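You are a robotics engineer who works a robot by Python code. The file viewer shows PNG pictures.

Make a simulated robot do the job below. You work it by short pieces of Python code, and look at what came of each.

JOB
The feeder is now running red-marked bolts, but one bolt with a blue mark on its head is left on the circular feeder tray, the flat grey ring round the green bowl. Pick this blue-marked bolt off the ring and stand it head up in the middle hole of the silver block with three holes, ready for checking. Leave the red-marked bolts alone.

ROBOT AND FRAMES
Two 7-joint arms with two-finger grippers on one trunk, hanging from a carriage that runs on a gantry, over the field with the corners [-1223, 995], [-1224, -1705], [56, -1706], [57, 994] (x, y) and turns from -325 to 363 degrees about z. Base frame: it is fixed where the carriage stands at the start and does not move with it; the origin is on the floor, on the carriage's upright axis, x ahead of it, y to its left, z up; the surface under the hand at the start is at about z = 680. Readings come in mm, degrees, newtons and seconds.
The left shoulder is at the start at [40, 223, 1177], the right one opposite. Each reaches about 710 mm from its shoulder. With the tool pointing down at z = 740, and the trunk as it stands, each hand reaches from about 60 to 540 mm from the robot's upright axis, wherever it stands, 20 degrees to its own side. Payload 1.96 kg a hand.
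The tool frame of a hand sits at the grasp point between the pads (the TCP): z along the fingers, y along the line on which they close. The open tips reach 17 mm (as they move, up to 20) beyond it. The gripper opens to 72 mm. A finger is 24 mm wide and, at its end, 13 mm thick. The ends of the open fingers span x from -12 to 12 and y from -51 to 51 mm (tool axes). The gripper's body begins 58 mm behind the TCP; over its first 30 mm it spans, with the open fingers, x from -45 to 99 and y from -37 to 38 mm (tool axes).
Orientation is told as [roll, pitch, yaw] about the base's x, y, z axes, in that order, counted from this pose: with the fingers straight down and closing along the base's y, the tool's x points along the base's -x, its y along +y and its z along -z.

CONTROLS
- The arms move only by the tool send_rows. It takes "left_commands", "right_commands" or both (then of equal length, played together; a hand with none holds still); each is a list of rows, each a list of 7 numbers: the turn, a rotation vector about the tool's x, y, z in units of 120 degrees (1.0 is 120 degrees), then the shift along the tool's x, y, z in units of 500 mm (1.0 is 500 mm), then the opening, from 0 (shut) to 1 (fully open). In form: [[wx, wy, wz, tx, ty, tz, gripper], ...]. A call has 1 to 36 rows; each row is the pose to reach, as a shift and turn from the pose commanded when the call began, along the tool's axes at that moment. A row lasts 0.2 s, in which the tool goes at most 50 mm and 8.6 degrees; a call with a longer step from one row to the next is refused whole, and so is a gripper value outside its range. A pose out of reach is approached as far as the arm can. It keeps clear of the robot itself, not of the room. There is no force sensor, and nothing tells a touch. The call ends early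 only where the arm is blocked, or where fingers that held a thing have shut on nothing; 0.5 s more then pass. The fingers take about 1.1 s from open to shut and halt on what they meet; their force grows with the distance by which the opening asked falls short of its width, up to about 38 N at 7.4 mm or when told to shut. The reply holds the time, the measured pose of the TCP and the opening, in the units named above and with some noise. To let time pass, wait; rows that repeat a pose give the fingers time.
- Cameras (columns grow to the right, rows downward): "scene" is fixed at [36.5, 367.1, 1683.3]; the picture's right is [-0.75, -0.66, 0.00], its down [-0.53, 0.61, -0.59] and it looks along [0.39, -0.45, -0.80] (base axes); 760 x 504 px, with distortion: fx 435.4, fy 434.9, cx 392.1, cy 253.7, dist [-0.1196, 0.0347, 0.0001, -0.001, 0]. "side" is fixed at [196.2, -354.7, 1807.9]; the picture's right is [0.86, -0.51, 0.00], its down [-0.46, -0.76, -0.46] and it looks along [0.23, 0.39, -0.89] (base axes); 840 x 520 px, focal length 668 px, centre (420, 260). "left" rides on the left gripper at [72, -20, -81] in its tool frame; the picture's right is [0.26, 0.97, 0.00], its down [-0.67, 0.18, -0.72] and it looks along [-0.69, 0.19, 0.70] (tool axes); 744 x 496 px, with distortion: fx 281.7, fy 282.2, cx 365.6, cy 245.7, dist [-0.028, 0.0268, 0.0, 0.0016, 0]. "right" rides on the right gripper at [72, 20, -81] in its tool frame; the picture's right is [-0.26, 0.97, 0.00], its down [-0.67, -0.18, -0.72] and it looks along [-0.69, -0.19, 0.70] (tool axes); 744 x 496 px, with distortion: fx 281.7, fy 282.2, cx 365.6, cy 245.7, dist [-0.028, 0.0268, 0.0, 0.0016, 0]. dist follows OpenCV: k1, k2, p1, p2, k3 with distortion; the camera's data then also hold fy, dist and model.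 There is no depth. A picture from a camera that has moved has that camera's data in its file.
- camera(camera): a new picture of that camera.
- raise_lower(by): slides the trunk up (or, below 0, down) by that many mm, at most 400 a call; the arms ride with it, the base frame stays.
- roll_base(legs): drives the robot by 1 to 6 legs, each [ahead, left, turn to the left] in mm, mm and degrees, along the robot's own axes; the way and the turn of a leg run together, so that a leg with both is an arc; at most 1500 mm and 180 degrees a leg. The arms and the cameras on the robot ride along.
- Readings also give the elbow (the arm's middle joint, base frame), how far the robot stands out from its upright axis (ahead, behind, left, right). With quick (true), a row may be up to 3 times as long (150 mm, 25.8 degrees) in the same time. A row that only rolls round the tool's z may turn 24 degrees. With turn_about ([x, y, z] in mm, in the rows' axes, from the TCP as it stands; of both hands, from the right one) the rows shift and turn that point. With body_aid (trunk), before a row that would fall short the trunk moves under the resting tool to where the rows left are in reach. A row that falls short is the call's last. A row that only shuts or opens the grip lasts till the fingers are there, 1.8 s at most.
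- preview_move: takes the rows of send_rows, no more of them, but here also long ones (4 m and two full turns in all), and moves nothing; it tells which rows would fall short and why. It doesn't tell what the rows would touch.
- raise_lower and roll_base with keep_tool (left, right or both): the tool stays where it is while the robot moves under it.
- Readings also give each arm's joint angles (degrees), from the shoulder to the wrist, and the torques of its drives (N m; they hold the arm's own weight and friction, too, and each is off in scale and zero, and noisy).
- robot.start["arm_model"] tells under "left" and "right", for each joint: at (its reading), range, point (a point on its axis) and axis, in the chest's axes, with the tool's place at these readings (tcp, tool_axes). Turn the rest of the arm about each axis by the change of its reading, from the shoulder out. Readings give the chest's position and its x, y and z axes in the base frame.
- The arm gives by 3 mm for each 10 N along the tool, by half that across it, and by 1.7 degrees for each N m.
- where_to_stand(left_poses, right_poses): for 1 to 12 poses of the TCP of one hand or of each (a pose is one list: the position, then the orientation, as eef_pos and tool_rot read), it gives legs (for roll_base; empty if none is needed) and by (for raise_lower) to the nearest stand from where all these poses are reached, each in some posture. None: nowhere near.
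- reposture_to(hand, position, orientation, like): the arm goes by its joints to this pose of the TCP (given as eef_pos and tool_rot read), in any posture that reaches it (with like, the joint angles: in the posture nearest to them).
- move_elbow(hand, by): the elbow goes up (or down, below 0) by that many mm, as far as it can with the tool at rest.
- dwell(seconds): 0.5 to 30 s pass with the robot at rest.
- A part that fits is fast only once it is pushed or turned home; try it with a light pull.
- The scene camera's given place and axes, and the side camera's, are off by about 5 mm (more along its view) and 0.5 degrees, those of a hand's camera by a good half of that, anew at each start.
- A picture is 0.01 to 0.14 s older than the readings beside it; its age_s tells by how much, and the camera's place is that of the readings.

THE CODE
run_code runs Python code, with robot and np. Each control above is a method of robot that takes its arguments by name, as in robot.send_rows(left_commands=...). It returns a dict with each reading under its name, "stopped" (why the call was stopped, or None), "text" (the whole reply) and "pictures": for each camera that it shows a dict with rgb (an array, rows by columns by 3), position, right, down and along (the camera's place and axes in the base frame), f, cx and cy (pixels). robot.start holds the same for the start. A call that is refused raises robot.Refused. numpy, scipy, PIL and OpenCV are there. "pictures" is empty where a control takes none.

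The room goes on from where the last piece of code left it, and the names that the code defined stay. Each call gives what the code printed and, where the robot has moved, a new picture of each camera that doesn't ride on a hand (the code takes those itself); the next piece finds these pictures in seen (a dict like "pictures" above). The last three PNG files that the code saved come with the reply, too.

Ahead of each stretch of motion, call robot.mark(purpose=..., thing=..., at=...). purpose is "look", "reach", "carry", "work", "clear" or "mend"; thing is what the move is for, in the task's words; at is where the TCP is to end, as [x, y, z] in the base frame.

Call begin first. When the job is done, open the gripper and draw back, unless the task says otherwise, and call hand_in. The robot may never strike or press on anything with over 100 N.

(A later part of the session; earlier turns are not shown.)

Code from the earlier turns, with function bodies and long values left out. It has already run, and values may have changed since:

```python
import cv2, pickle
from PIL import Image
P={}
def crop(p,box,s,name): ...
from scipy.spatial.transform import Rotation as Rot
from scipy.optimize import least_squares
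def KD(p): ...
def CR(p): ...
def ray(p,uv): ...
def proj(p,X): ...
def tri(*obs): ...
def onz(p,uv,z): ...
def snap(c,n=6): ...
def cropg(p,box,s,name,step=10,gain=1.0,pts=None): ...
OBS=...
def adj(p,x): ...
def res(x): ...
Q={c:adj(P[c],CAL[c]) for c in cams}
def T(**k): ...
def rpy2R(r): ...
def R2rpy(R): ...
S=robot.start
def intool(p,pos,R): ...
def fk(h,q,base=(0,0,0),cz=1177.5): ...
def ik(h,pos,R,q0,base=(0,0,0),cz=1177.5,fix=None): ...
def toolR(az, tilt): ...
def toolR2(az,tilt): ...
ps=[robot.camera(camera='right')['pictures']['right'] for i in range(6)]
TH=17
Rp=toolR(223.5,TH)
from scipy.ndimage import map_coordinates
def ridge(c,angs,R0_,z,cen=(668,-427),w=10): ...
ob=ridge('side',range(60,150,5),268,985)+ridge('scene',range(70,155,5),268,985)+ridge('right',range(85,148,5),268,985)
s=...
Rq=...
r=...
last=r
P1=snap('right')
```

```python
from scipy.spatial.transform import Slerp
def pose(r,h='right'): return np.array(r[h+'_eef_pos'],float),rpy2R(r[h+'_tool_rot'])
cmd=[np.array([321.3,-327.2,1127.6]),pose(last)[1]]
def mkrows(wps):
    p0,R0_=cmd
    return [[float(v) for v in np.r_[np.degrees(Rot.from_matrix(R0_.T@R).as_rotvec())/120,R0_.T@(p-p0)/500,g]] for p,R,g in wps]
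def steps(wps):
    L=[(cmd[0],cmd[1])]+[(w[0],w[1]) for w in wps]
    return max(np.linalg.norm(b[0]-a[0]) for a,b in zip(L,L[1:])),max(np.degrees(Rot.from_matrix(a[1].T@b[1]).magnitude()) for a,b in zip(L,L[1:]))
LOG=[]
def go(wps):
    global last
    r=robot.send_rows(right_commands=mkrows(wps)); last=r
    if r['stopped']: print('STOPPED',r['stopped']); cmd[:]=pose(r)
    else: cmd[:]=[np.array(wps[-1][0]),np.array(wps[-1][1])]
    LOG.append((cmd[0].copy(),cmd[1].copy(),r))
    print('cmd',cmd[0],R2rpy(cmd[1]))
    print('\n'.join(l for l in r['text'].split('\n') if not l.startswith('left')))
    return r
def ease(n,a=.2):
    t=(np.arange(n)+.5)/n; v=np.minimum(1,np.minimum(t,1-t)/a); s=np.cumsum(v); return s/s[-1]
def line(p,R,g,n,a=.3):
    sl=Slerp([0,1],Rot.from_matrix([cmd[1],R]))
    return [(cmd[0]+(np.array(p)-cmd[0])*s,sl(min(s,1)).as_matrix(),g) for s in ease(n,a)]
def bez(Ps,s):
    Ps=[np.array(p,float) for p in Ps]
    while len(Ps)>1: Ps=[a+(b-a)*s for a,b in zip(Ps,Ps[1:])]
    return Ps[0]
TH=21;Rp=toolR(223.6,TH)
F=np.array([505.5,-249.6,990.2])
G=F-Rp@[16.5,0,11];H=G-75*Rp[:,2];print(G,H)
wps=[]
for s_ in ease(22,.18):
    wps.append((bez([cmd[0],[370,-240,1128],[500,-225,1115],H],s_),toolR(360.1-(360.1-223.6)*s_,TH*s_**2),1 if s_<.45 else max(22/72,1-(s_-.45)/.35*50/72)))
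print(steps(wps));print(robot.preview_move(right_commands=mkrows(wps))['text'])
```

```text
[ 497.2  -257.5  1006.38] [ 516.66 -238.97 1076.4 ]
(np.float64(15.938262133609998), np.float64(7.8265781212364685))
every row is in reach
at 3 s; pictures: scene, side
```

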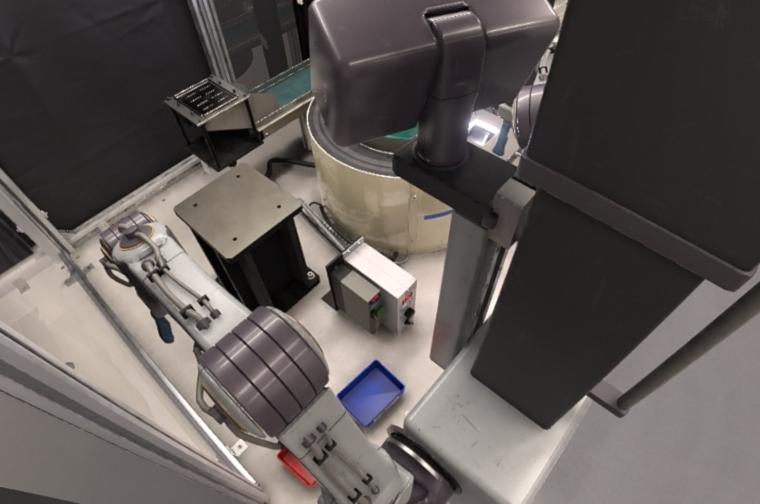

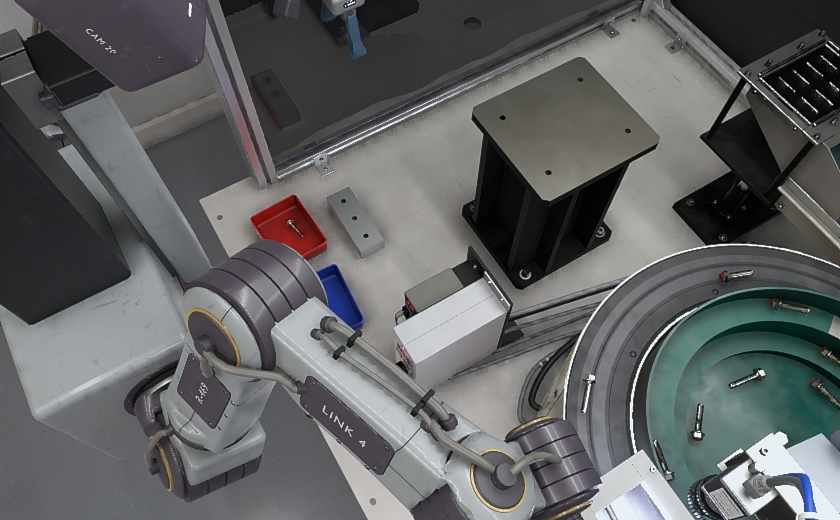

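```python
robot.mark(purpose='reach',thing='blue-marked bolt',at=[float(v) for v in G])
r2=go(wps)
P2=snap('right');cropg(P2,(0,0,744,496),2,'a.png',50,1.2)
S2=snap('side')
print(proj(adj(P2,np.zeros(6)),[F,[477,-276.5,987]]))
cropg(P2,(300,80,440,260),6,'b.png',10,1.2)
```

```text
cmd [ 516.66 -238.97 1076.4 ] [   0.   -21.  -136.4]
clock: 7.8
right_eef_pos: [516.9, -239.1, 1076.5]
right_tool_rot: [-0.1, -20.8, -136.2]
right_finger_gap: 21.7
right_joint angles: [130.7, -1.2, -23.0, 53.3, 0.8, -90.8, 119.2]
right_joint torques: [13.75, -0.84, -0.94, -6.35, 0.3, -0.15, -0.1]
right_elbow: [298.8, -119.4, 1259.0]
right joints allow a turn about the tool's z of: [110.0, -140.0]
trunk travel left (down, up): [-430.0, 410.0]
robot x, y, heading: [44.3, 107.7, 0.0]
stands out: [585.0, 94.0, 274.0, 377.0]
chest position: [44.5, 107.3, 1107.4]
chest axes: [[1.0, 0.0019, 0.0], [-0.0019, 1.0, -0.0001], [0.0, 0.0001, 1.0]]
[[356.55 105.67]
 [371.17 148.48]]
at 8 s; pictures: scene, side, a.png, b.png
```

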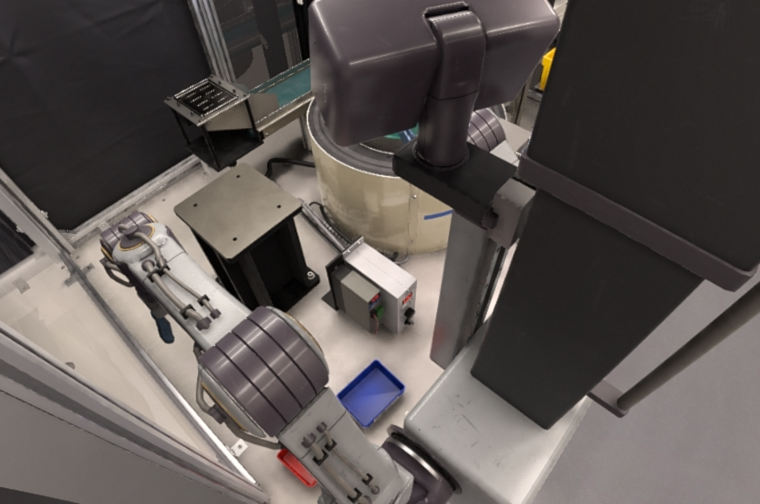

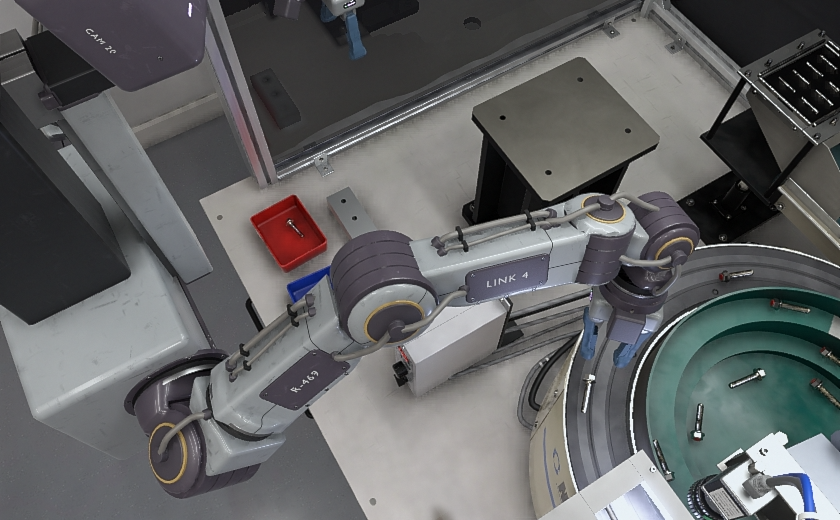

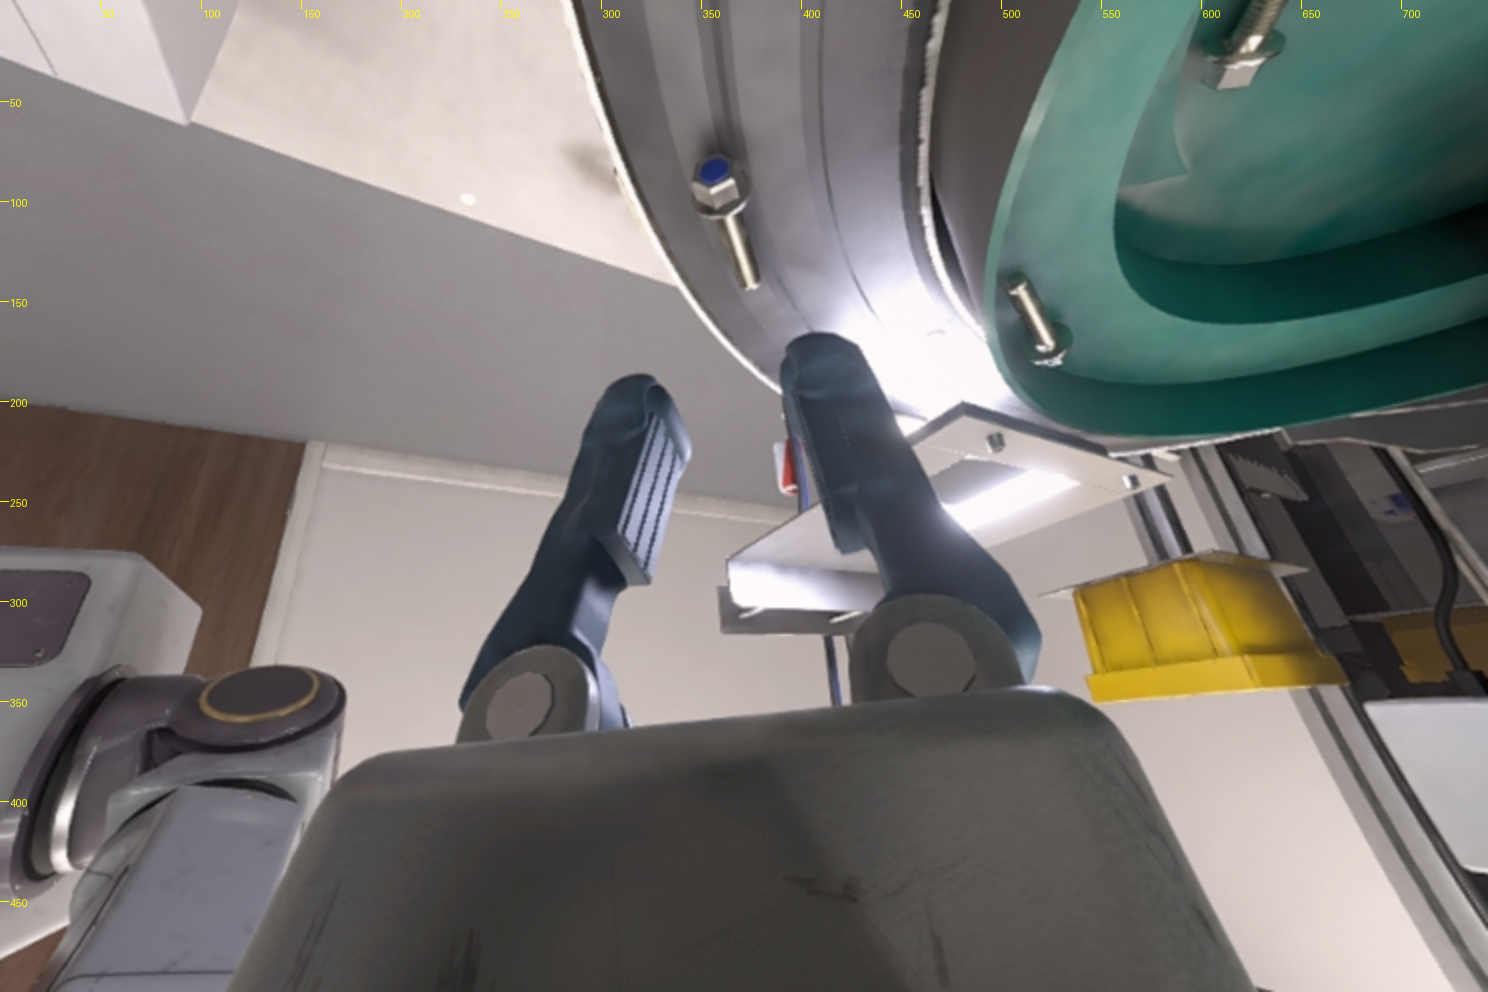

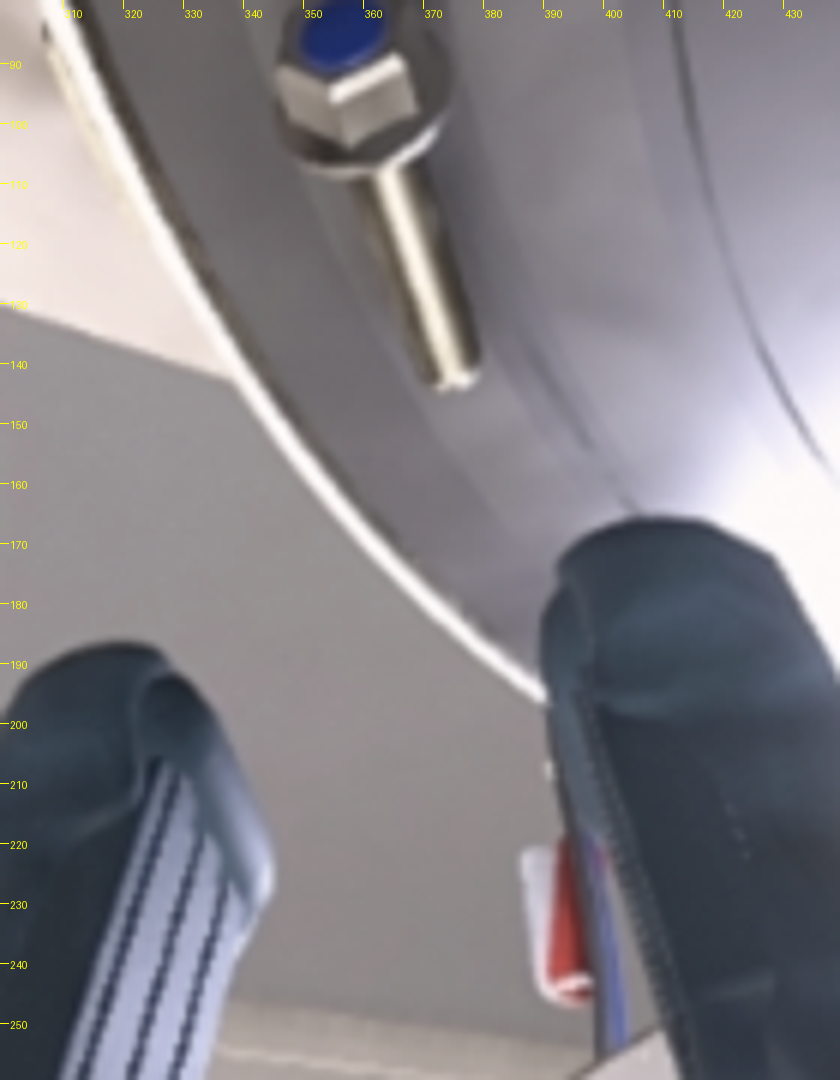

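```python
for p,(pos,R) in[(P['right'],pose(S)),(P1,(np.array([321.5,-326.9,1128.3]),rpy2R([0,.1,.1]))),(P2,pose(r2))]:
    c=intool(p,pos,R);print(c['position'],100*c['right'],100*c['down'],100*c['along'])
for q,b,cz in[(S['right_joint angles'],(0,0,0),1177.4),(r2['right_joint angles'],(44.5,107.3,.11),1107.4)]:
    f=fk('right',q,b,cz);print(f[0],R2rpy(f[1]))
cropg(P2,(330,65,400,155),11,'a.png',5,1.3)
cropg(P2,(215,155,535,385),5,'b.png',10,1.8)
cropg(S2,(560,270,680,420),7,'c.png',10,1.3)
```

```text
[ 70.64  19.6  -82.18] [-26.24  96.49  -0.12] [-67.25 -18.37 -71.7 ] [-69.2  -18.75  69.71]
[ 70.61  18.22 -81.48] [-26.24  96.49  -0.03] [-67.31 -18.32 -71.65] [-69.14 -18.78  69.76]
[ 71.31  20.27 -81.79] [-26.24  96.49   0.02] [-67.35 -18.29 -71.62] [-69.11 -18.81  69.79]
[ 277.4  -435.38 1198.17] [ 0.02 -0.06  0.04]
[ 518.07 -238.59 1077.54] [  -0.03  -20.89 -136.23]
at 8 s; pictures: a.png, b.png, c.png
```

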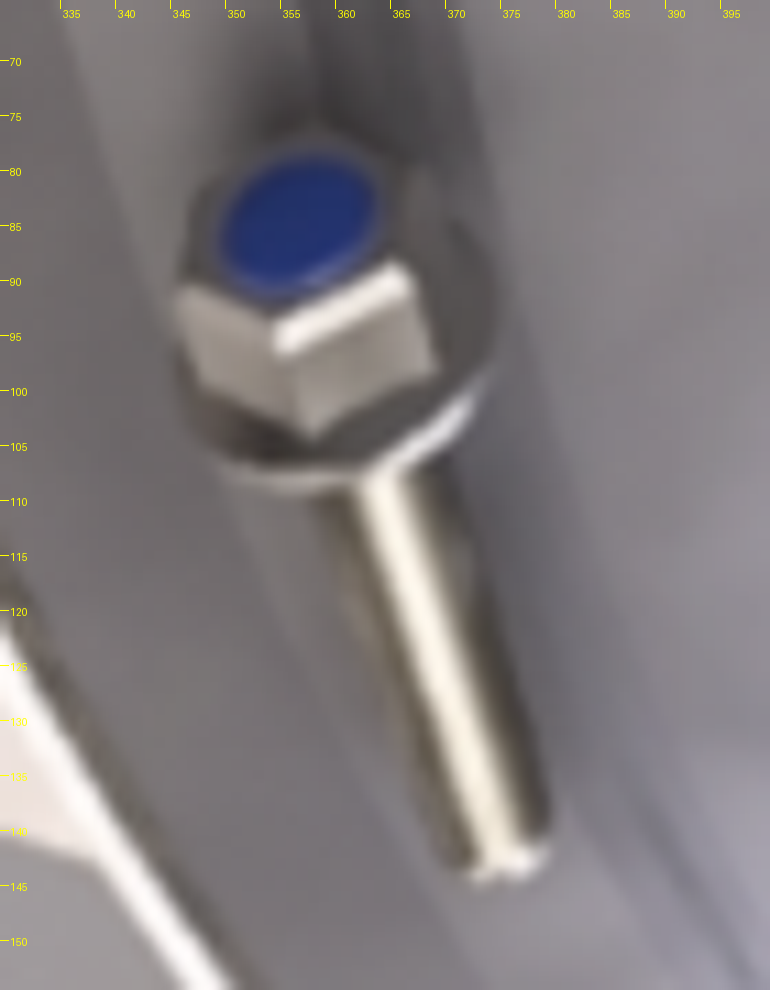

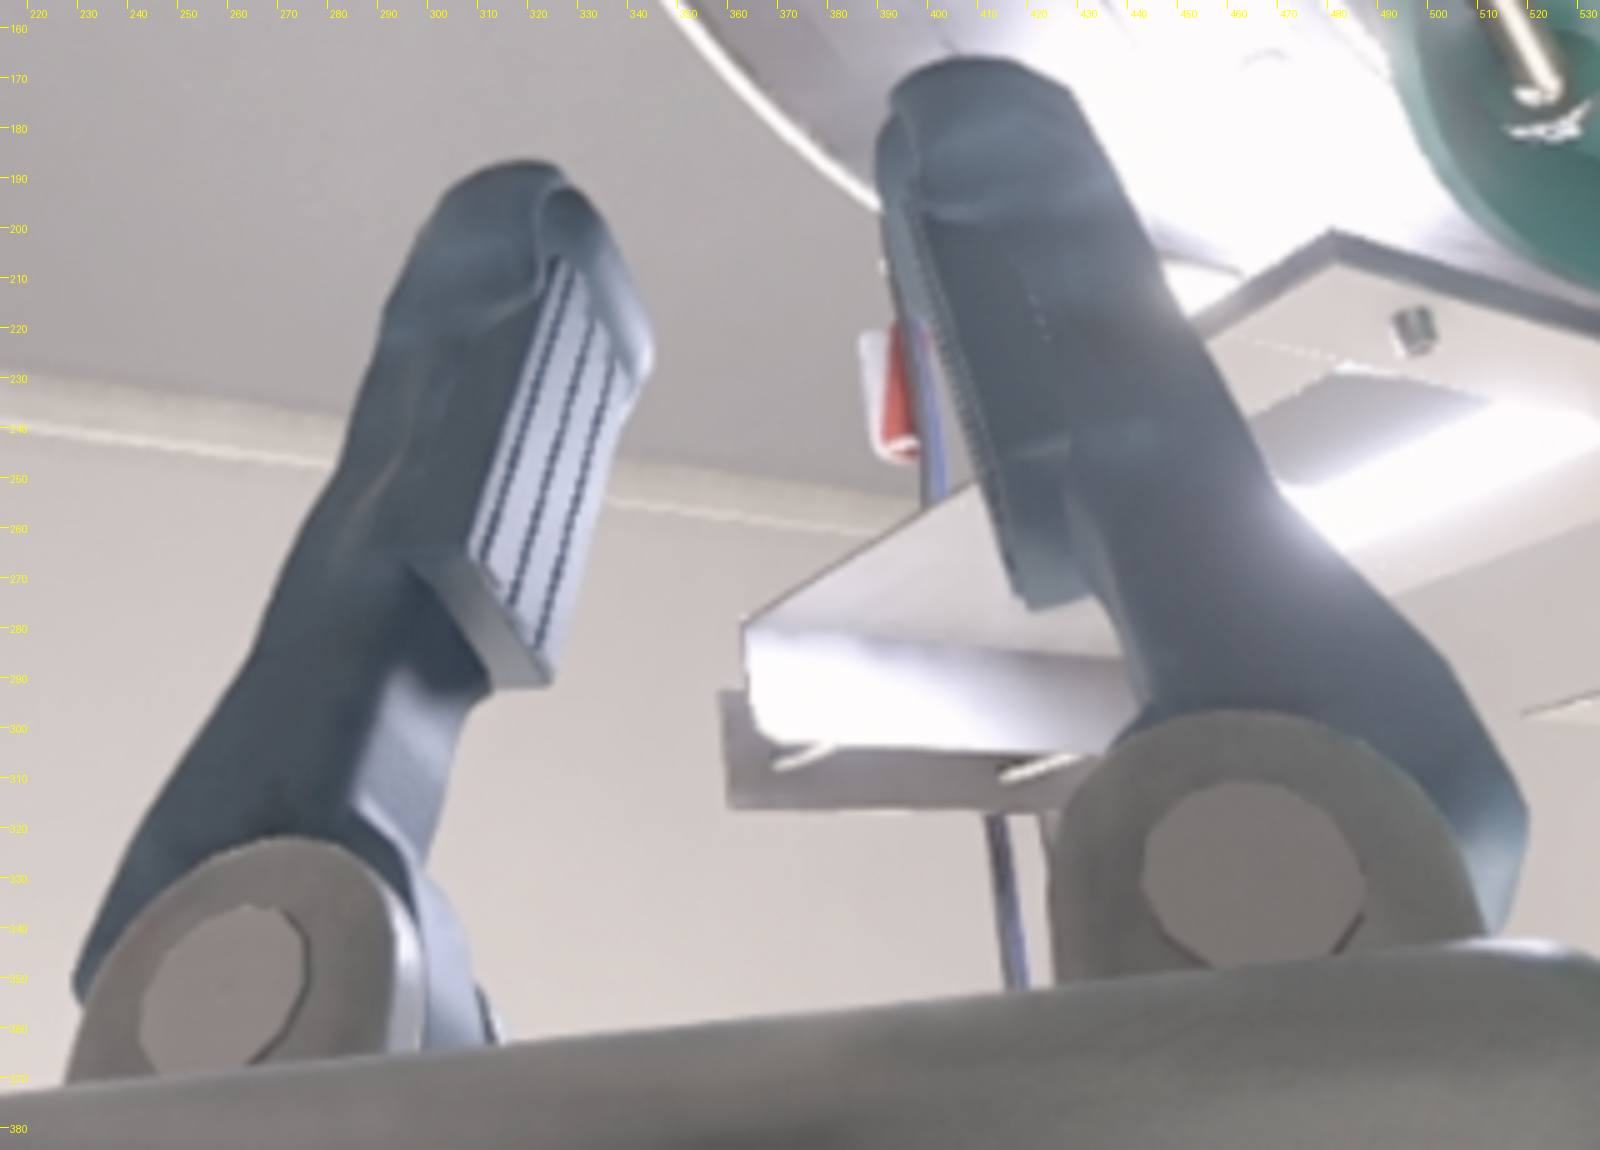

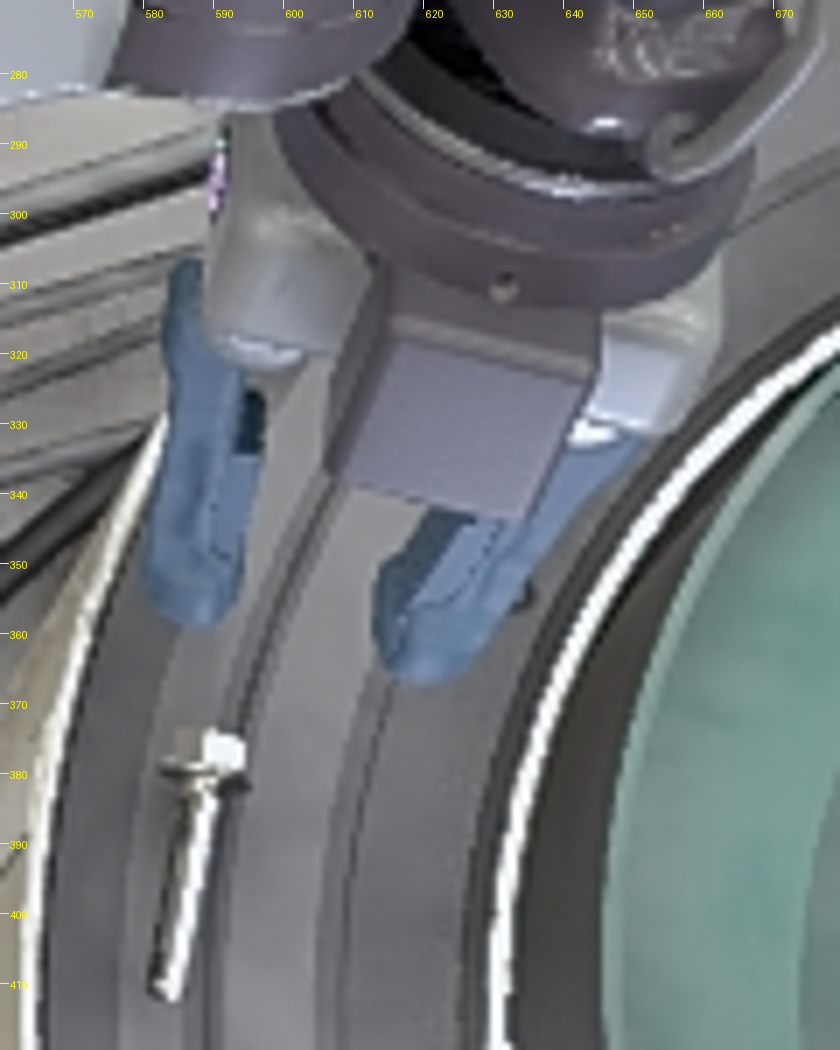

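```python
from PIL import ImageDraw
def sheet(items,name,h=12,s=10,cols=6,gain=1.3):
    W=(2*h+1)*s;rows=(len(items)+cols-1)//cols;out=Image.new('RGB',(cols*W,rows*W))
    for i,(lab,p,uv) in enumerate(items):
        M=np.array([[1/s,0,uv[0]-(W/2-.5)/s],[0,1/s,uv[1]-(W/2-.5)/s]])
        a=cv2.warpAffine(p['rgb'],M,(W,W),flags=cv2.INTER_CUBIC|cv2.WARP_INVERSE_MAP)
        im=Image.fromarray(np.clip(255*(a/255.)**(1/gain),0,255).astype(np.uint8));d=ImageDraw.Draw(im);c=W/2
        d.line([(c-5,c),(c+5,c)],fill='red');d.line([(c,c-5),(c,c+5)],fill='red');d.text((2,2),f'{lab} {uv[0]:.1f},{uv[1]:.1f}',fill='lime')
        out.paste(im,((i%cols)*W,(i//cols)*W))
    out.save(name)
V=dict(scene=P['scene'],side=P['side'],left=P['left'],right=P['right'],r1=P1,r2=P2)
import copy
O=copy.deepcopy(OBS)
O['ls'].update(r1=(365.3,288.5),r2=(497.3,220))
O['ls2'].update(r2=(564.7,240.3))
O['bc'].update(r1=(362.5,324.3));O['sb--'].update(r1=(571.3,168.5));O['st--'].update(r1=(710.7,286));O['st+-'].update(r1=(653.7,338))
O['cs']=dict(scene=(514,232.5),right=(341,47.7),r1=(261.5,46))
O['lc']=dict(side=(642.3,449.5),r1=(388,286.5),r2=(481.5,207))
O['ts2']=dict(side=(373,501),r2=(233.7,99),scene=(484,322.5))
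O['tip']=dict(side=(583,411.6),right=(525,206.4),scene=(429,168.2),r2=(374.3,140.7))
O['fl']=dict(side=(588.8,380.6),right=(545,219.7),scene=(412,167.3),r2=(360.3,96.5))
O['top']=dict(side=(589.8,374),scene=(408.7,167.2),r2=(356.5,84.7))
O['wb']=dict(r2=(94,62),side=(415,396))
items=[(n+' '+c,S2 if (n,c)==('ts2','side') else V[c],uv) for n in['ls','ls2','bc','sb--','st--','st+-','cs','lc','ts2','wb'] for c,uv in O[n].items()]
sheet(items,'a.png')
```

```text
at 8 s; pictures: a.png
```

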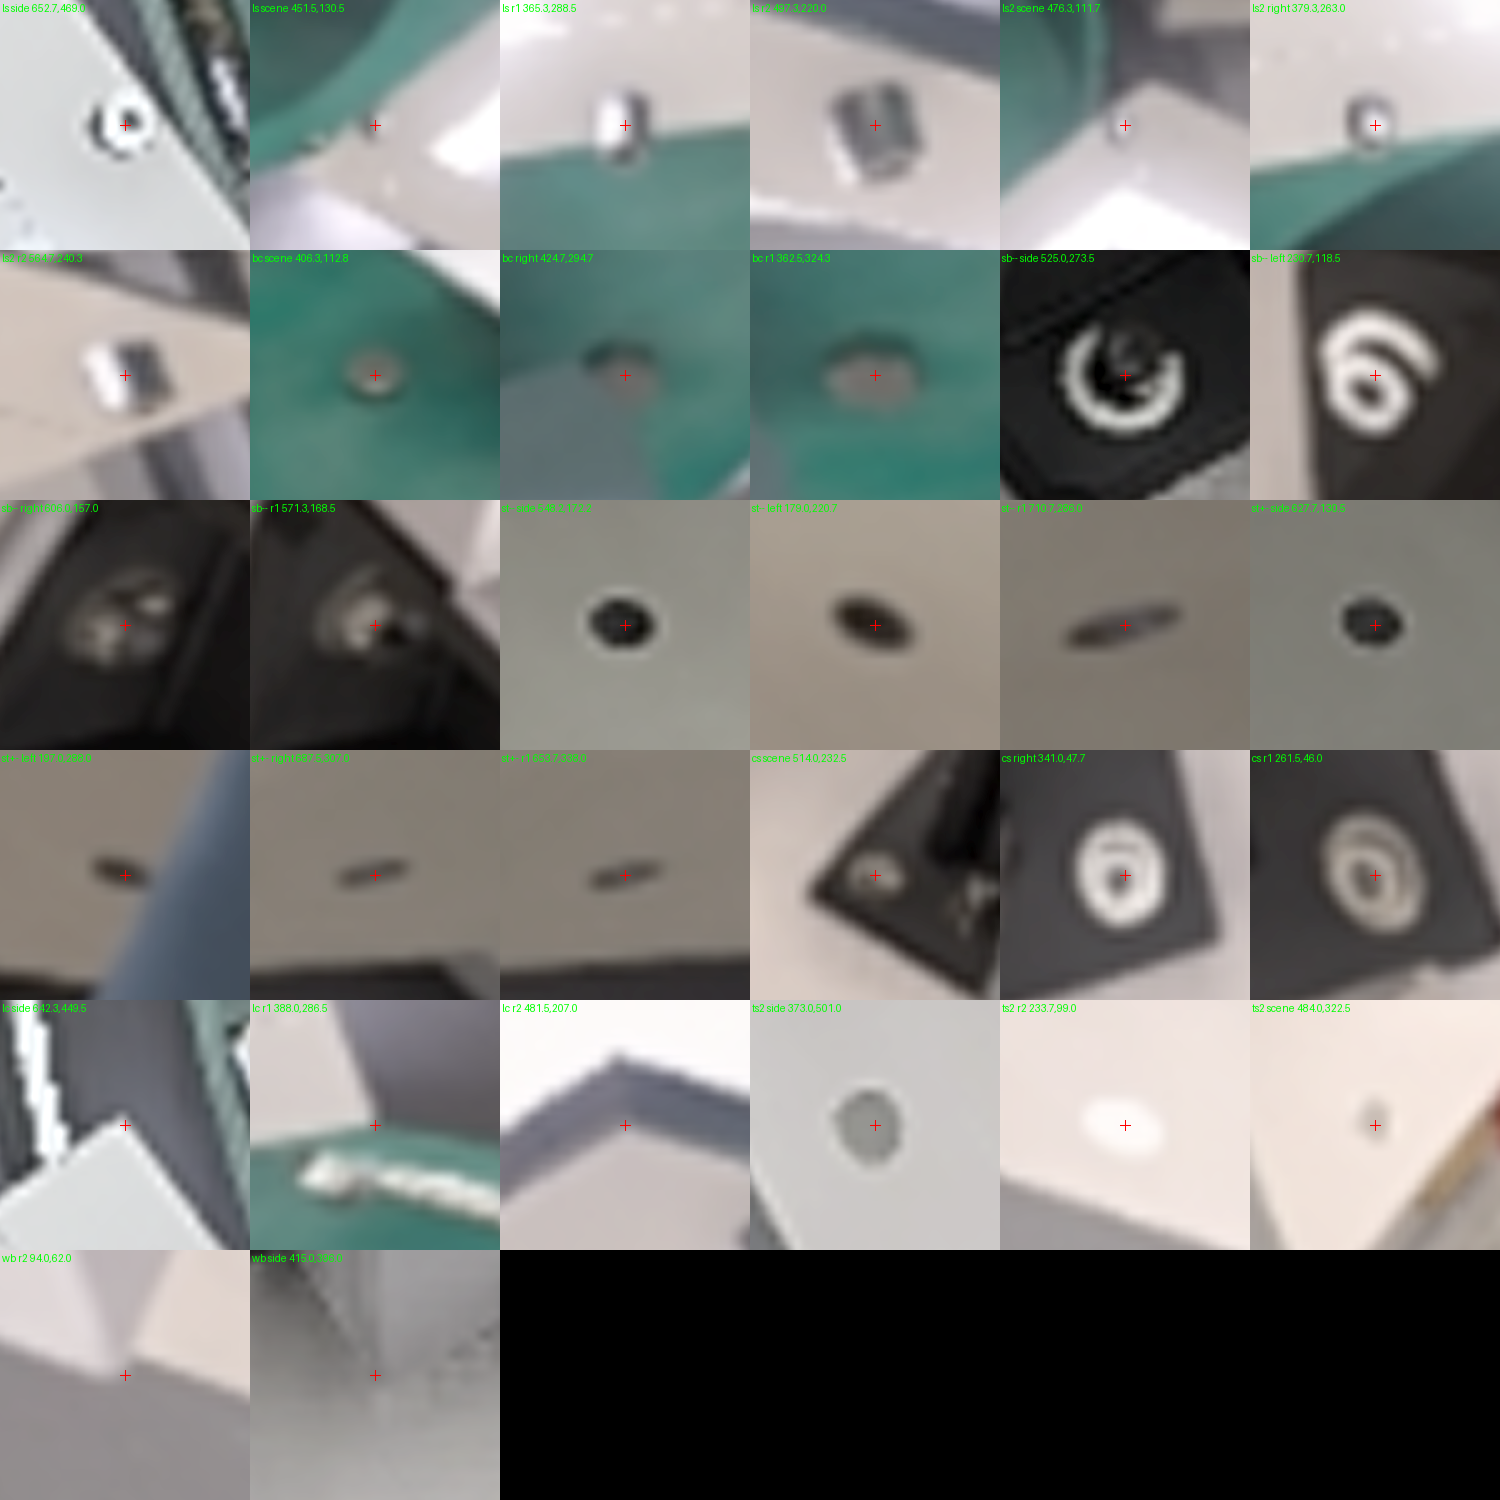

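```python
O.pop('wb');O.pop('red');O.pop('sb-+')
O['ls']['r2']=(497.3,220.7);O['ts2']=dict(side=(372.4,501.1),r2=(233.4,99.1),scene=(483.9,322.1));O['lc']['side']=(642.1,448.7)
ob2=[]
Q['r1']=P1;Q['r2']=P2
ob2=ob+ridge('r1',range(148,162,3),269,982,(671,-428))+ridge('r1',range(95,125,5),269,982,(671,-428))+ridge('r2',range(126,160,3),269,982,(673,-426),9)
TP={'left':pose(S,'left'),'right':pose(S),'r1':(np.array([321.3,-327.4,1127.6]),rpy2R([0,.1,.1])),'r2':pose(r2)}
def mount(p,Rt,m,e=np.zeros(6)):
    return adj(p,np.r_[Rt@m[:3],Rt@m[3:]]+e)
names=list(O)
def views(x):
    W={'scene':adj(V['scene'],x[0:6]),'side':adj(V['side'],x[6:12]),'left':mount(V['left'],TP['left'][1],x[12:18])}
    for i,c in enumerate(['right','r1','r2']): W[c]=mount(V[c],TP[c][1],x[18:24],x[24+6*i:30+6*i])
    return W
sig=np.r_[[4]*3,[.4]*3,[4]*3,[.4]*3,[2.5]*3,[.25]*3,[2.5]*3,[.25]*3,([.5]*3+[.05]*3)*3]
def res(x):
    W=views(x);r=list(x[:42]/sig);cir=x[42:46];X=x[46:].reshape(-1,3)
    for c in W:
        idx=[i for i,n in enumerate(names) if c in O[n]]
        r+=list(((proj(W[c],X[idx])-[O[names[i]][c] for i in idx])/.35).ravel())
    r+=[(np.linalg.norm(onz(W[c],uv,cir[3])[:2]-cir[:2])-cir[2])/.9 for c,uv in ob2]
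    return np.array(r)
W=views(np.zeros(42));X0=np.array([tri(*[(W[c],uv) for c,uv in O[n].items()])[0] for n in names])
s=least_squares(res,np.r_[np.zeros(42),671,-428,269,982,X0.ravel()],loss='soft_l1',f_scale=2)
print(s.x[:42].reshape(-1,6),s.x[42:46],s.cost);BA=s.x.copy();W=views(BA)
print('sd',np.sqrt(np.diag(np.linalg.inv(s.jac.T@s.jac)))[18:24])
XB=dict(zip(names,BA[46:].reshape(-1,3)))
for n in names: print(n,XB[n],{c:(proj(W[c],XB[n])[0]-uv).round(1).tolist() for c,uv in O[n].items()})
pos,R=pose(r2)
tips=np.array([[x,y,z] for x in(-12,12) for y in(-10.9,10.9) for z in(20,15)])@R.T+pos
cropg(W['r2'],(285,155,445,295),7,'a.png',10,1.8,proj(W['r2'],tips))
q=dict(W['side']);q['rgb']=S2['rgb'];cropg(q,(570,320,640,380),14,'b.png',10,1.3,proj(q,tips))
for n in('top','fl','tip'):print(n,R.T@(XB[n]-pos))
print(intool(W['r2'],pos,R)['position'])
```

```text
[[ 3.17 -6.55 -1.88  0.06 -0.34 -0.27]
 [-2.94 -1.54  0.97  0.14 -0.21 -0.2 ]
 [-1.7   1.8  -0.63 -0.27  0.02 -0.02]
 [-1.42 -1.04  0.71  0.24  0.   -0.13]
 [-0.06 -0.63 -0.32 -0.06  0.01 -0.04]
 [ 0.02  0.63  0.    0.04  0.01  0.03]
 [-0.02  0.03  0.31 -0.02  0.01  0.01]] [ 673.78 -428.15  269.85  981.2 ] 48.51320537712998
sd [1.01 0.72 1.7  0.09 0.1  0.14]
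h1 [427.53 229.77 710.83] {'scene': [0.1, 0.1], 'side': [0.2, -0.2], 'left': [-0.0, -0.1]}
h2 [427.46 274.7  710.92] {'scene': [0.0, -0.1], 'side': [0.1, 0.0], 'left': [0.1, -0.0]}
h3 [427.41 319.78 711.24] {'scene': [0.2, 0.1], 'side': [-0.0, -0.1], 'left': [-0.0, 0.1]}
c+- [452.81 204.54 710.52] {'scene': [-0.0, 0.1], 'side': [0.0, -0.1], 'left': [-0.1, -0.0]}
c++ [452.85 345.05 710.72] {'scene': [0.3, 0.1], 'side': [0.2, -0.2], 'left': [0.1, -0.0]}
c-+ [402.5  345.26 709.71] {'scene': [0.1, -0.1], 'side': [-0.2, 0.1], 'left': [0.0, 0.2]}
c-- [402.82 204.55 709.89] {'scene': [-0.2, -0.1], 'side': [-0.1, 0.1]}
brk [437.94 423.37 684.37] {'scene': [-0.4, -0.3], 'side': [-0.2, 0.4], 'left': [0.1, 0.0]}
sb-- [641.74  10.66 704.97] {'side': [0.0, 0.0], 'left': [-0.1, 0.2], 'right': [-0.0, 0.1], 'r1': [0.1, -0.3]}
th [916.54 293.92 684.74] {'scene': [-0.1, -0.3], 'left': [0.1, -0.3]}
ts [207.46 120.65 679.37] {'scene': [0.3, 0.1], 'side': [0.2, -0.2]}
st-- [652.26  36.31 989.15] {'side': [-0.3, -0.1], 'left': [-0.0, 0.1], 'r1': [-0.1, 0.0]}
st+- [803.38  36.33 988.98] {'side': [-0.1, -0.1], 'left': [0.0, -0.0], 'right': [-0.1, -0.2], 'r1': [0.0, 0.2]}
st-+ [652.75 156.41 988.79] {'side': [0.1, -0.2], 'left': [-0.0, -0.1]}
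rs [ 582.57 -248.86  981.3 ] {'side': [0.1, 0.0], 'right': [0.0, 0.2], 'scene': [0.2, 0.4]}
ls [ 489.77 -373.59 1033.15] {'side': [-0.3, 0.1], 'scene': [0.0, -0.1], 'r1': [-0.0, 0.3], 'r2': [-0.0, -0.1]}
ls2 [ 487.64 -475.22 1032.94] {'scene': [-0.5, 0.3], 'right': [-0.2, -0.0], 'r2': [0.0, 0.1]}
bc [ 672.14 -427.3   970.32] {'scene': [0.1, -0.0], 'right': [-0.2, 0.2], 'r1': [0.2, -0.1]}
tip [ 479.82 -276.31  984.88] {'side': [0.2, -0.3], 'right': [-0.0, -0.7], 'scene': [-0.3, -0.1], 'r2': [0.1, 0.1]}
cs [ 300.84 -490.06  690.75] {'scene': [0.3, 0.1], 'right': [0.0, 0.1], 'r1': [0.0, -0.0]}
lc [ 495.57 -349.94 1030.15] {'side': [-0.0, -0.0], 'r1': [0.1, -0.2], 'r2': [0.1, 0.1]}
ts2 [ 207.14 -188.63  678.48] {'side': [-0.1, 0.1], 'r2': [0.1, 0.0], 'scene': [-0.3, -0.0]}
fl [ 508.38 -249.21  989.11] {'side': [0.1, 0.1], 'right': [-0.1, 0.2], 'scene': [0.1, 0.0], 'r2': [-0.1, -0.0]}
top [ 514.41 -243.48  990.31] {'side': [0.3, 0.3], 'scene': [-0.1, -0.2], 'r2': [-0.2, -0.0]}
top [26.09  1.58 82.28]
fl [18.74  1.55 86.36]
tip [-16.56   1.37 104.3 ]
[ 69.79  19.19 -81.37]
at 8 s; pictures: a.png, b.png
```

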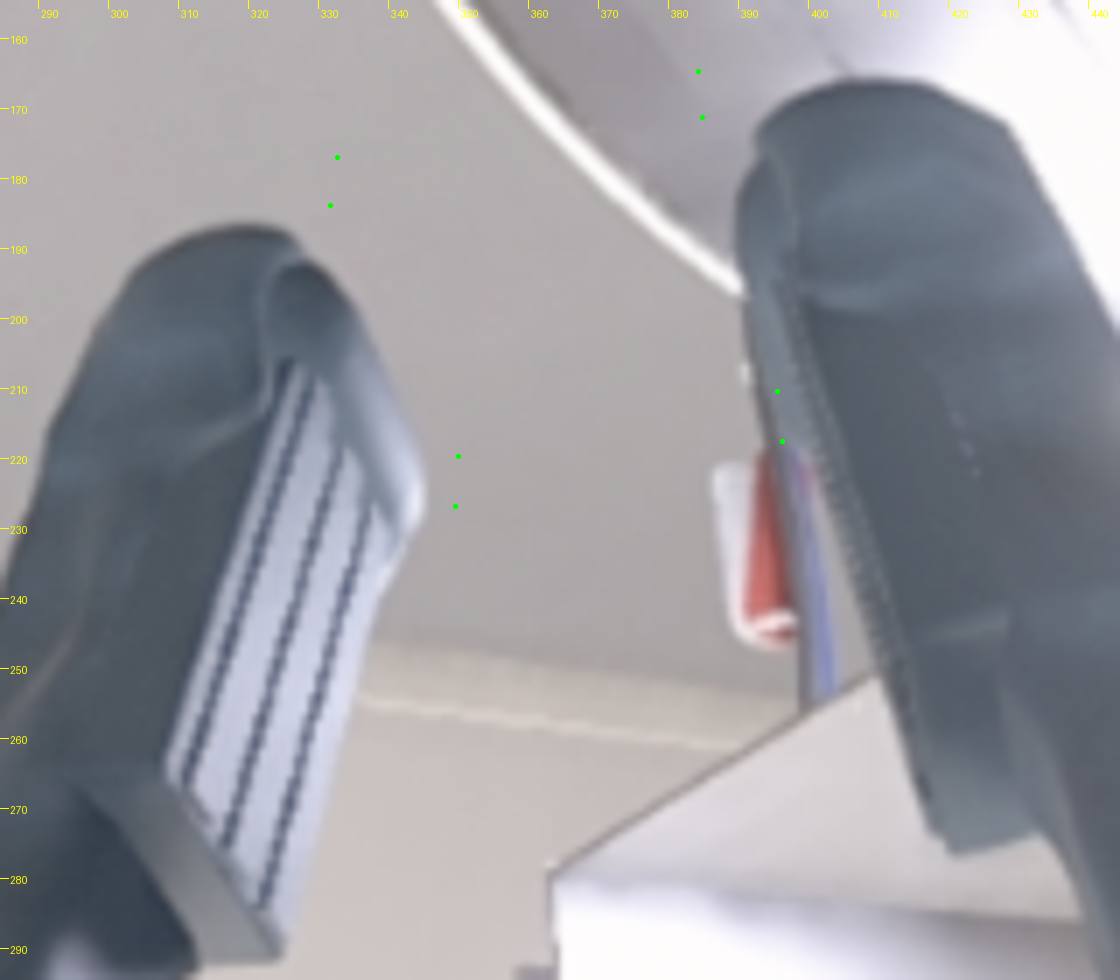

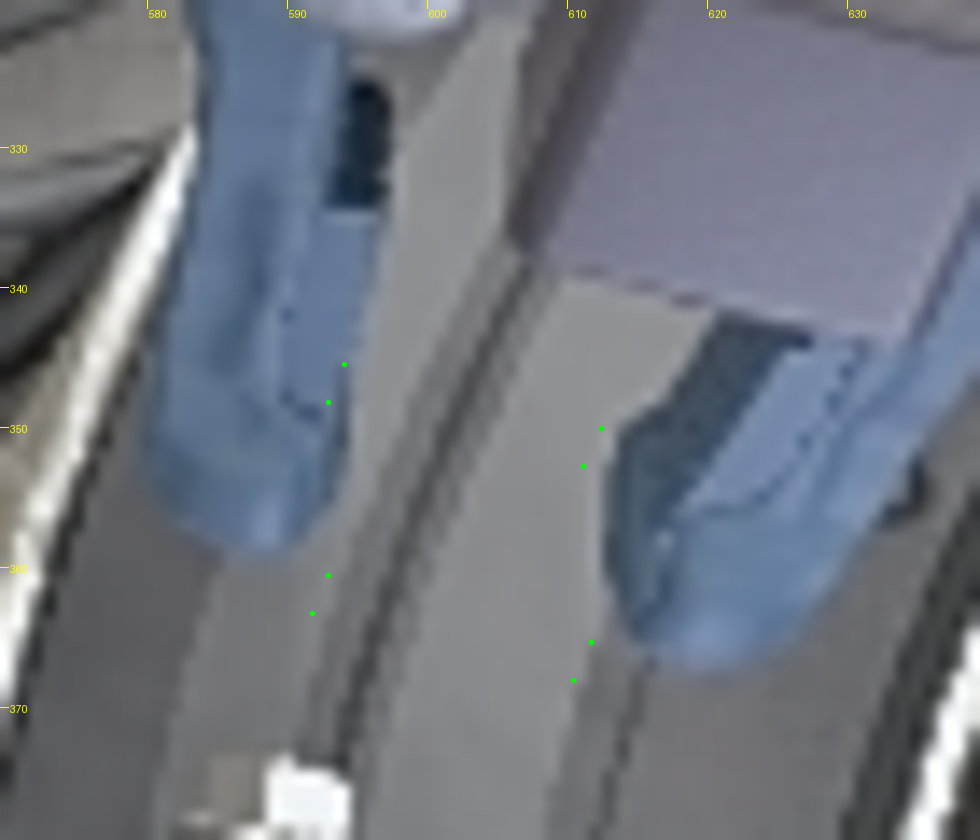

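```python
ct=intool(W['r2'],pos,R);cs=intool(W['side'],pos,R)
for c,uvs in[(ct,[(312,187.3),(318,186.3),(403,166.3),(408,165.5)]),(cs,[(587,359),(619,367.3)])]:
    for uv in uvs:
        o,d=ray(c,uv);n=np.array([d[2],-d[0]]);n/=np.linalg.norm(n);n*=np.sign(n[1]);print(uv,'normal',n,'support',round(n@o[[0,2]],2),'box',round(abs(n[0])*12+n[1]*20,2))
def mir(c):
    return c
def sym(uvm,uvp):
    o1,d1=ray(ct,uvm);o2,d2=ray(ct,uvp);m=np.array([1,-1,1]);o1=o1*m;d1=d1*m
    t=np.linalg.lstsq(np.c_[d1,-d2],o2-o1,rcond=None)[0];return o1+t[0]*d1,o2+t[1]*d2
print('disc',sym((259.7,352),(465,330.7)))
print('pad base +x',sym((308,266),(411,247)))
print('pad base -x',sym((325,291.5),(420.5,276.5)))
print('pad end +x',sym((324,205),(397.5,187)))
print('bar',sym((328,191.5),(393.5,176.5)))
print('outer corner',sym((303,193),(428.5,172)))
print('pad base -x side/hand',tri((cs,(596.7,334.5)),(ct,(325,291.5))))
print('pad end -x side/hand',tri((cs,(593,349.3)),(ct,(339,238))))
for uv in[(345,225),(341,212),(336,200),(333,195)]:
    o,d=ray(ct,uv);print(uv,[o+d*(y-o[1])/d[1] for y in(-11,-12,-13)])
for uv in[(389.5,185),(390.5,200),(394,218),(400,231)]:
    o,d=ray(ct,uv);print(uv,[o+d*(z-o[2])/d[2] for z in(11,15)])
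sc=snap('scene');cropg(sc,(135,285,195,355),14,'a.png',10,2.2)
cropg(S2,(330,10,385,70),16,'b.png',10,1.4)
```

```text
(312, 187.3) normal [0.86 0.51] support 18.42 box 20.53
(318, 186.3) normal [0.86 0.51] support 18.26 box 20.55
(403, 166.3) normal [0.86 0.51] support 18.29 box 20.55
(408, 165.5) normal [0.86 0.51] support 18.16 box 20.56
(587, 359) normal [-0.73  0.68] support 18.89 box 22.38
(619, 367.3) normal [-0.74  0.68] support 19.08 box 22.38
disc (array([  9.24,  25.25, -51.17]), array([  8.97,  25.26, -51.71]))
pad base +x (array([  8.75,  16.35, -24.11]), array([  8.89,  16.35, -23.97]))
pad base -x (array([ -8.  ,  17.24, -22.31]), array([ -8.  ,  17.24, -22.32]))
pad end +x (array([ 8.29, 14.7 ,  7.13]), array([ 8.83, 14.71,  7.5 ]))
bar (array([ 8.76, 13.69, 15.21]), array([ 8.76, 13.69, 15.21]))
outer corner (array([ 6.04, 27.42, 22.92]), array([ 3.38, 27.69, 21.18]))
pad base -x side/hand (array([ -7.03, -17.06, -23.02]), array([0.25, 0.25]))
pad end -x side/hand (array([ -6.32, -13.88,   2.82]), array([0.69, 0.69]))
(345, 225) [array([ -6.45, -11.  ,  10.3 ]), array([ -8.98, -12.  ,  13.33]), array([-11.51, -13.  ,  16.37])]
(341, 212) [array([ -0.62, -11.  ,  12.24]), array([ -2.95, -12.  ,  15.34]), array([ -5.28, -13.  ,  18.44])]
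(336, 200) [array([  5.81, -11.  ,  12.32]), array([  3.69, -12.  ,  15.42]), array([  1.57, -13.  ,  18.52])]
(333, 195) [array([  9.17, -11.  ,  11.25]), array([  7.17, -12.  ,  14.31]), array([  5.16, -13.  ,  17.38])]
(389.5, 185) [array([ 8.12, 11.72, 11.  ]), array([ 5.45, 11.4 , 15.  ])]
(390.5, 200) [array([ 1.04, 10.68, 11.  ]), array([-1.94, 10.31, 15.  ])]
(394, 218) [array([-8.62, 10.25, 11.  ]), array([-12.02,   9.86,  15.  ])]
(400, 231) [array([-16.74,  11.4 ,  11.  ]), array([-20.48,  11.06,  15.  ])]
at 8 s; pictures: a.png, b.png
```

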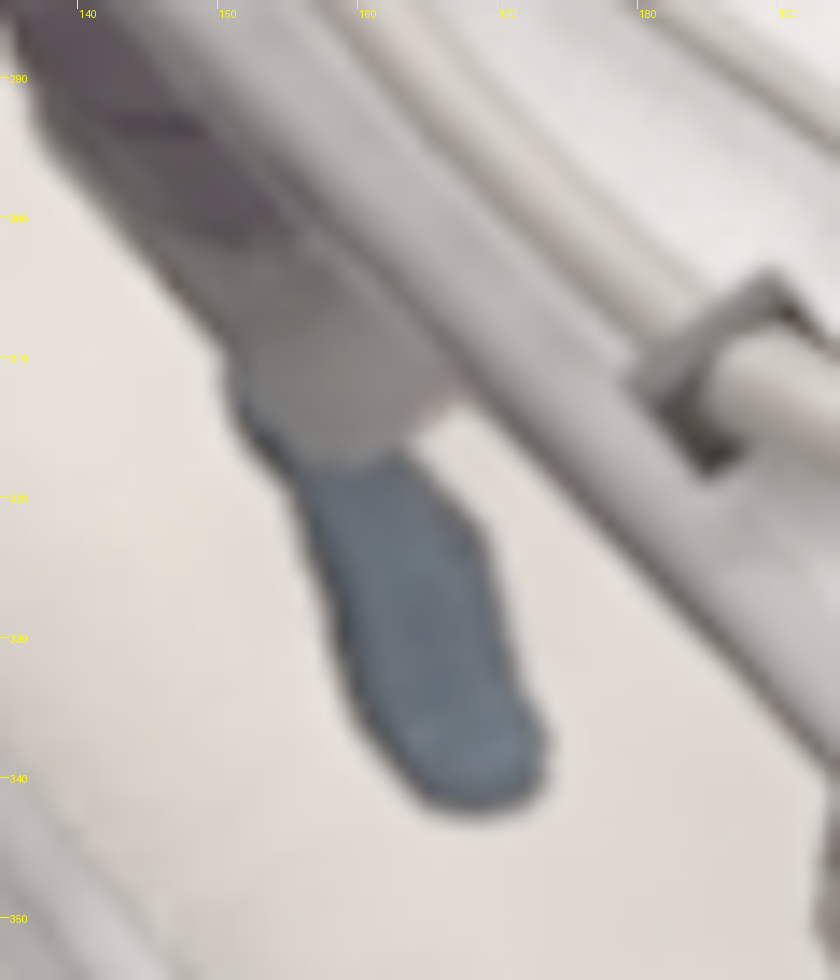

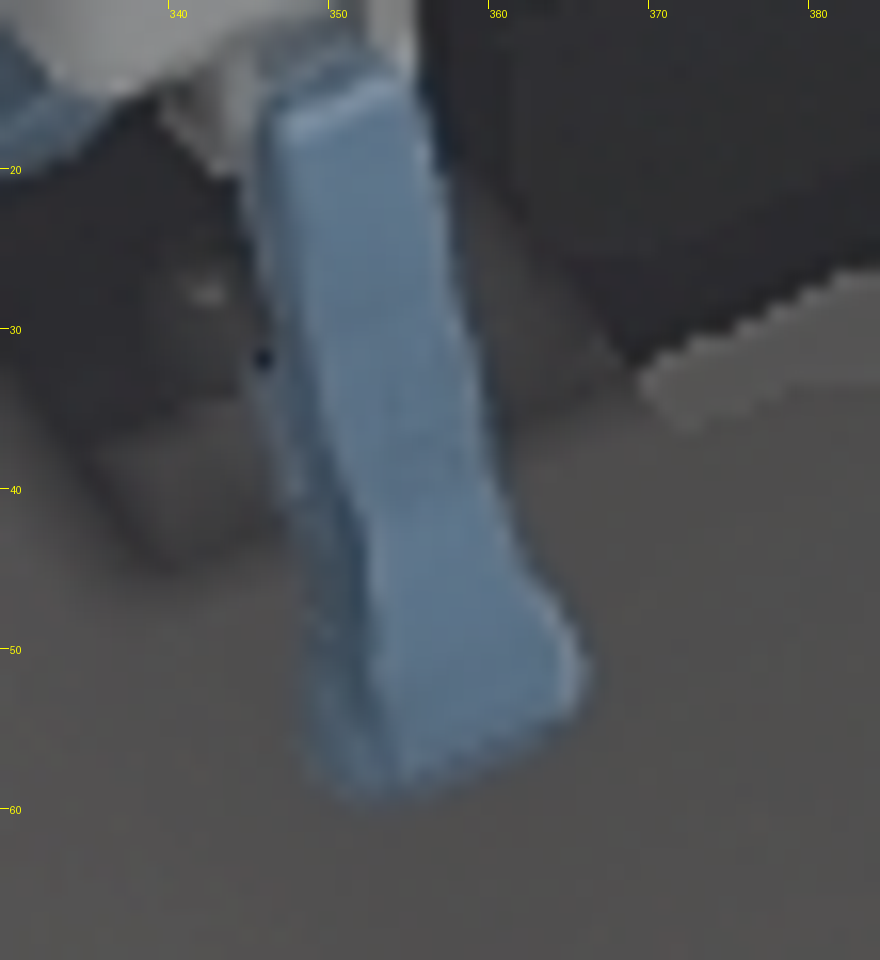

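```python
F=XB['fl'].copy();G=F-Rp@[16.2,0,5.6];print(G)
G1=G+[0,0,2.0]
c0=cmd[0].copy()
wps=[(bez([c0,G1-50*Rp[:,2],G1-25*Rp[:,2],G1],s_),Rp,15.5/72) for s_ in ease(8,.4)]
r3=go(wps)
P3=snap('right');S3=snap('side')
MR=BA[18:24]
def hand(p,r): return mount(p,pose(r)[1],MR)
def sidec(p): return adj(p,BA[6:12])
W3=hand(P3,r3)
pts=np.array([XB[n] for n in('top','fl','tip')]);print(proj(W3,pts))
cropg(W3,(305,145,435,275),8,'a.png',10,1.5,proj(W3,pts))
cropg(S3,(555,350,625,430),12,'b.png',10,1.3)
```

```text
[ 498.88 -258.26 1000.14]
cmd [ 498.88 -258.26 1002.14] [   0.   -21.  -136.4]
clock: 9.7
right_eef_pos: [498.5, -258.4, 1002.3]
right_tool_rot: [-0.1, -20.8, -136.2]
right_finger_gap: 15.7
right_joint angles: [129.7, -0.5, -22.2, 67.9, 2.2, -75.1, 118.3]
right_joint torques: [13.69, -1.59, -1.28, -5.69, 0.42, -0.03, -0.14]
right_elbow: [302.9, -124.1, 1252.9]
right joints allow a turn about the tool's z of: [120.0, -360.0]
trunk travel left (down, up): [-430.0, 410.0]
robot x, y, heading: [44.3, 107.7, 0.0]
stands out: [567.0, 94.0, 274.0, 394.0]
chest position: [44.5, 107.4, 1107.4]
chest axes: [[1.0, 0.0019, 0.0], [-0.0019, 1.0, 0.0], [0.0, 0.0, 1.0]]
[[345.95 166.13]
 [352.72 177.88]
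 [374.65 218.06]]
at 10 s; pictures: scene, side, a.png, b.png
```

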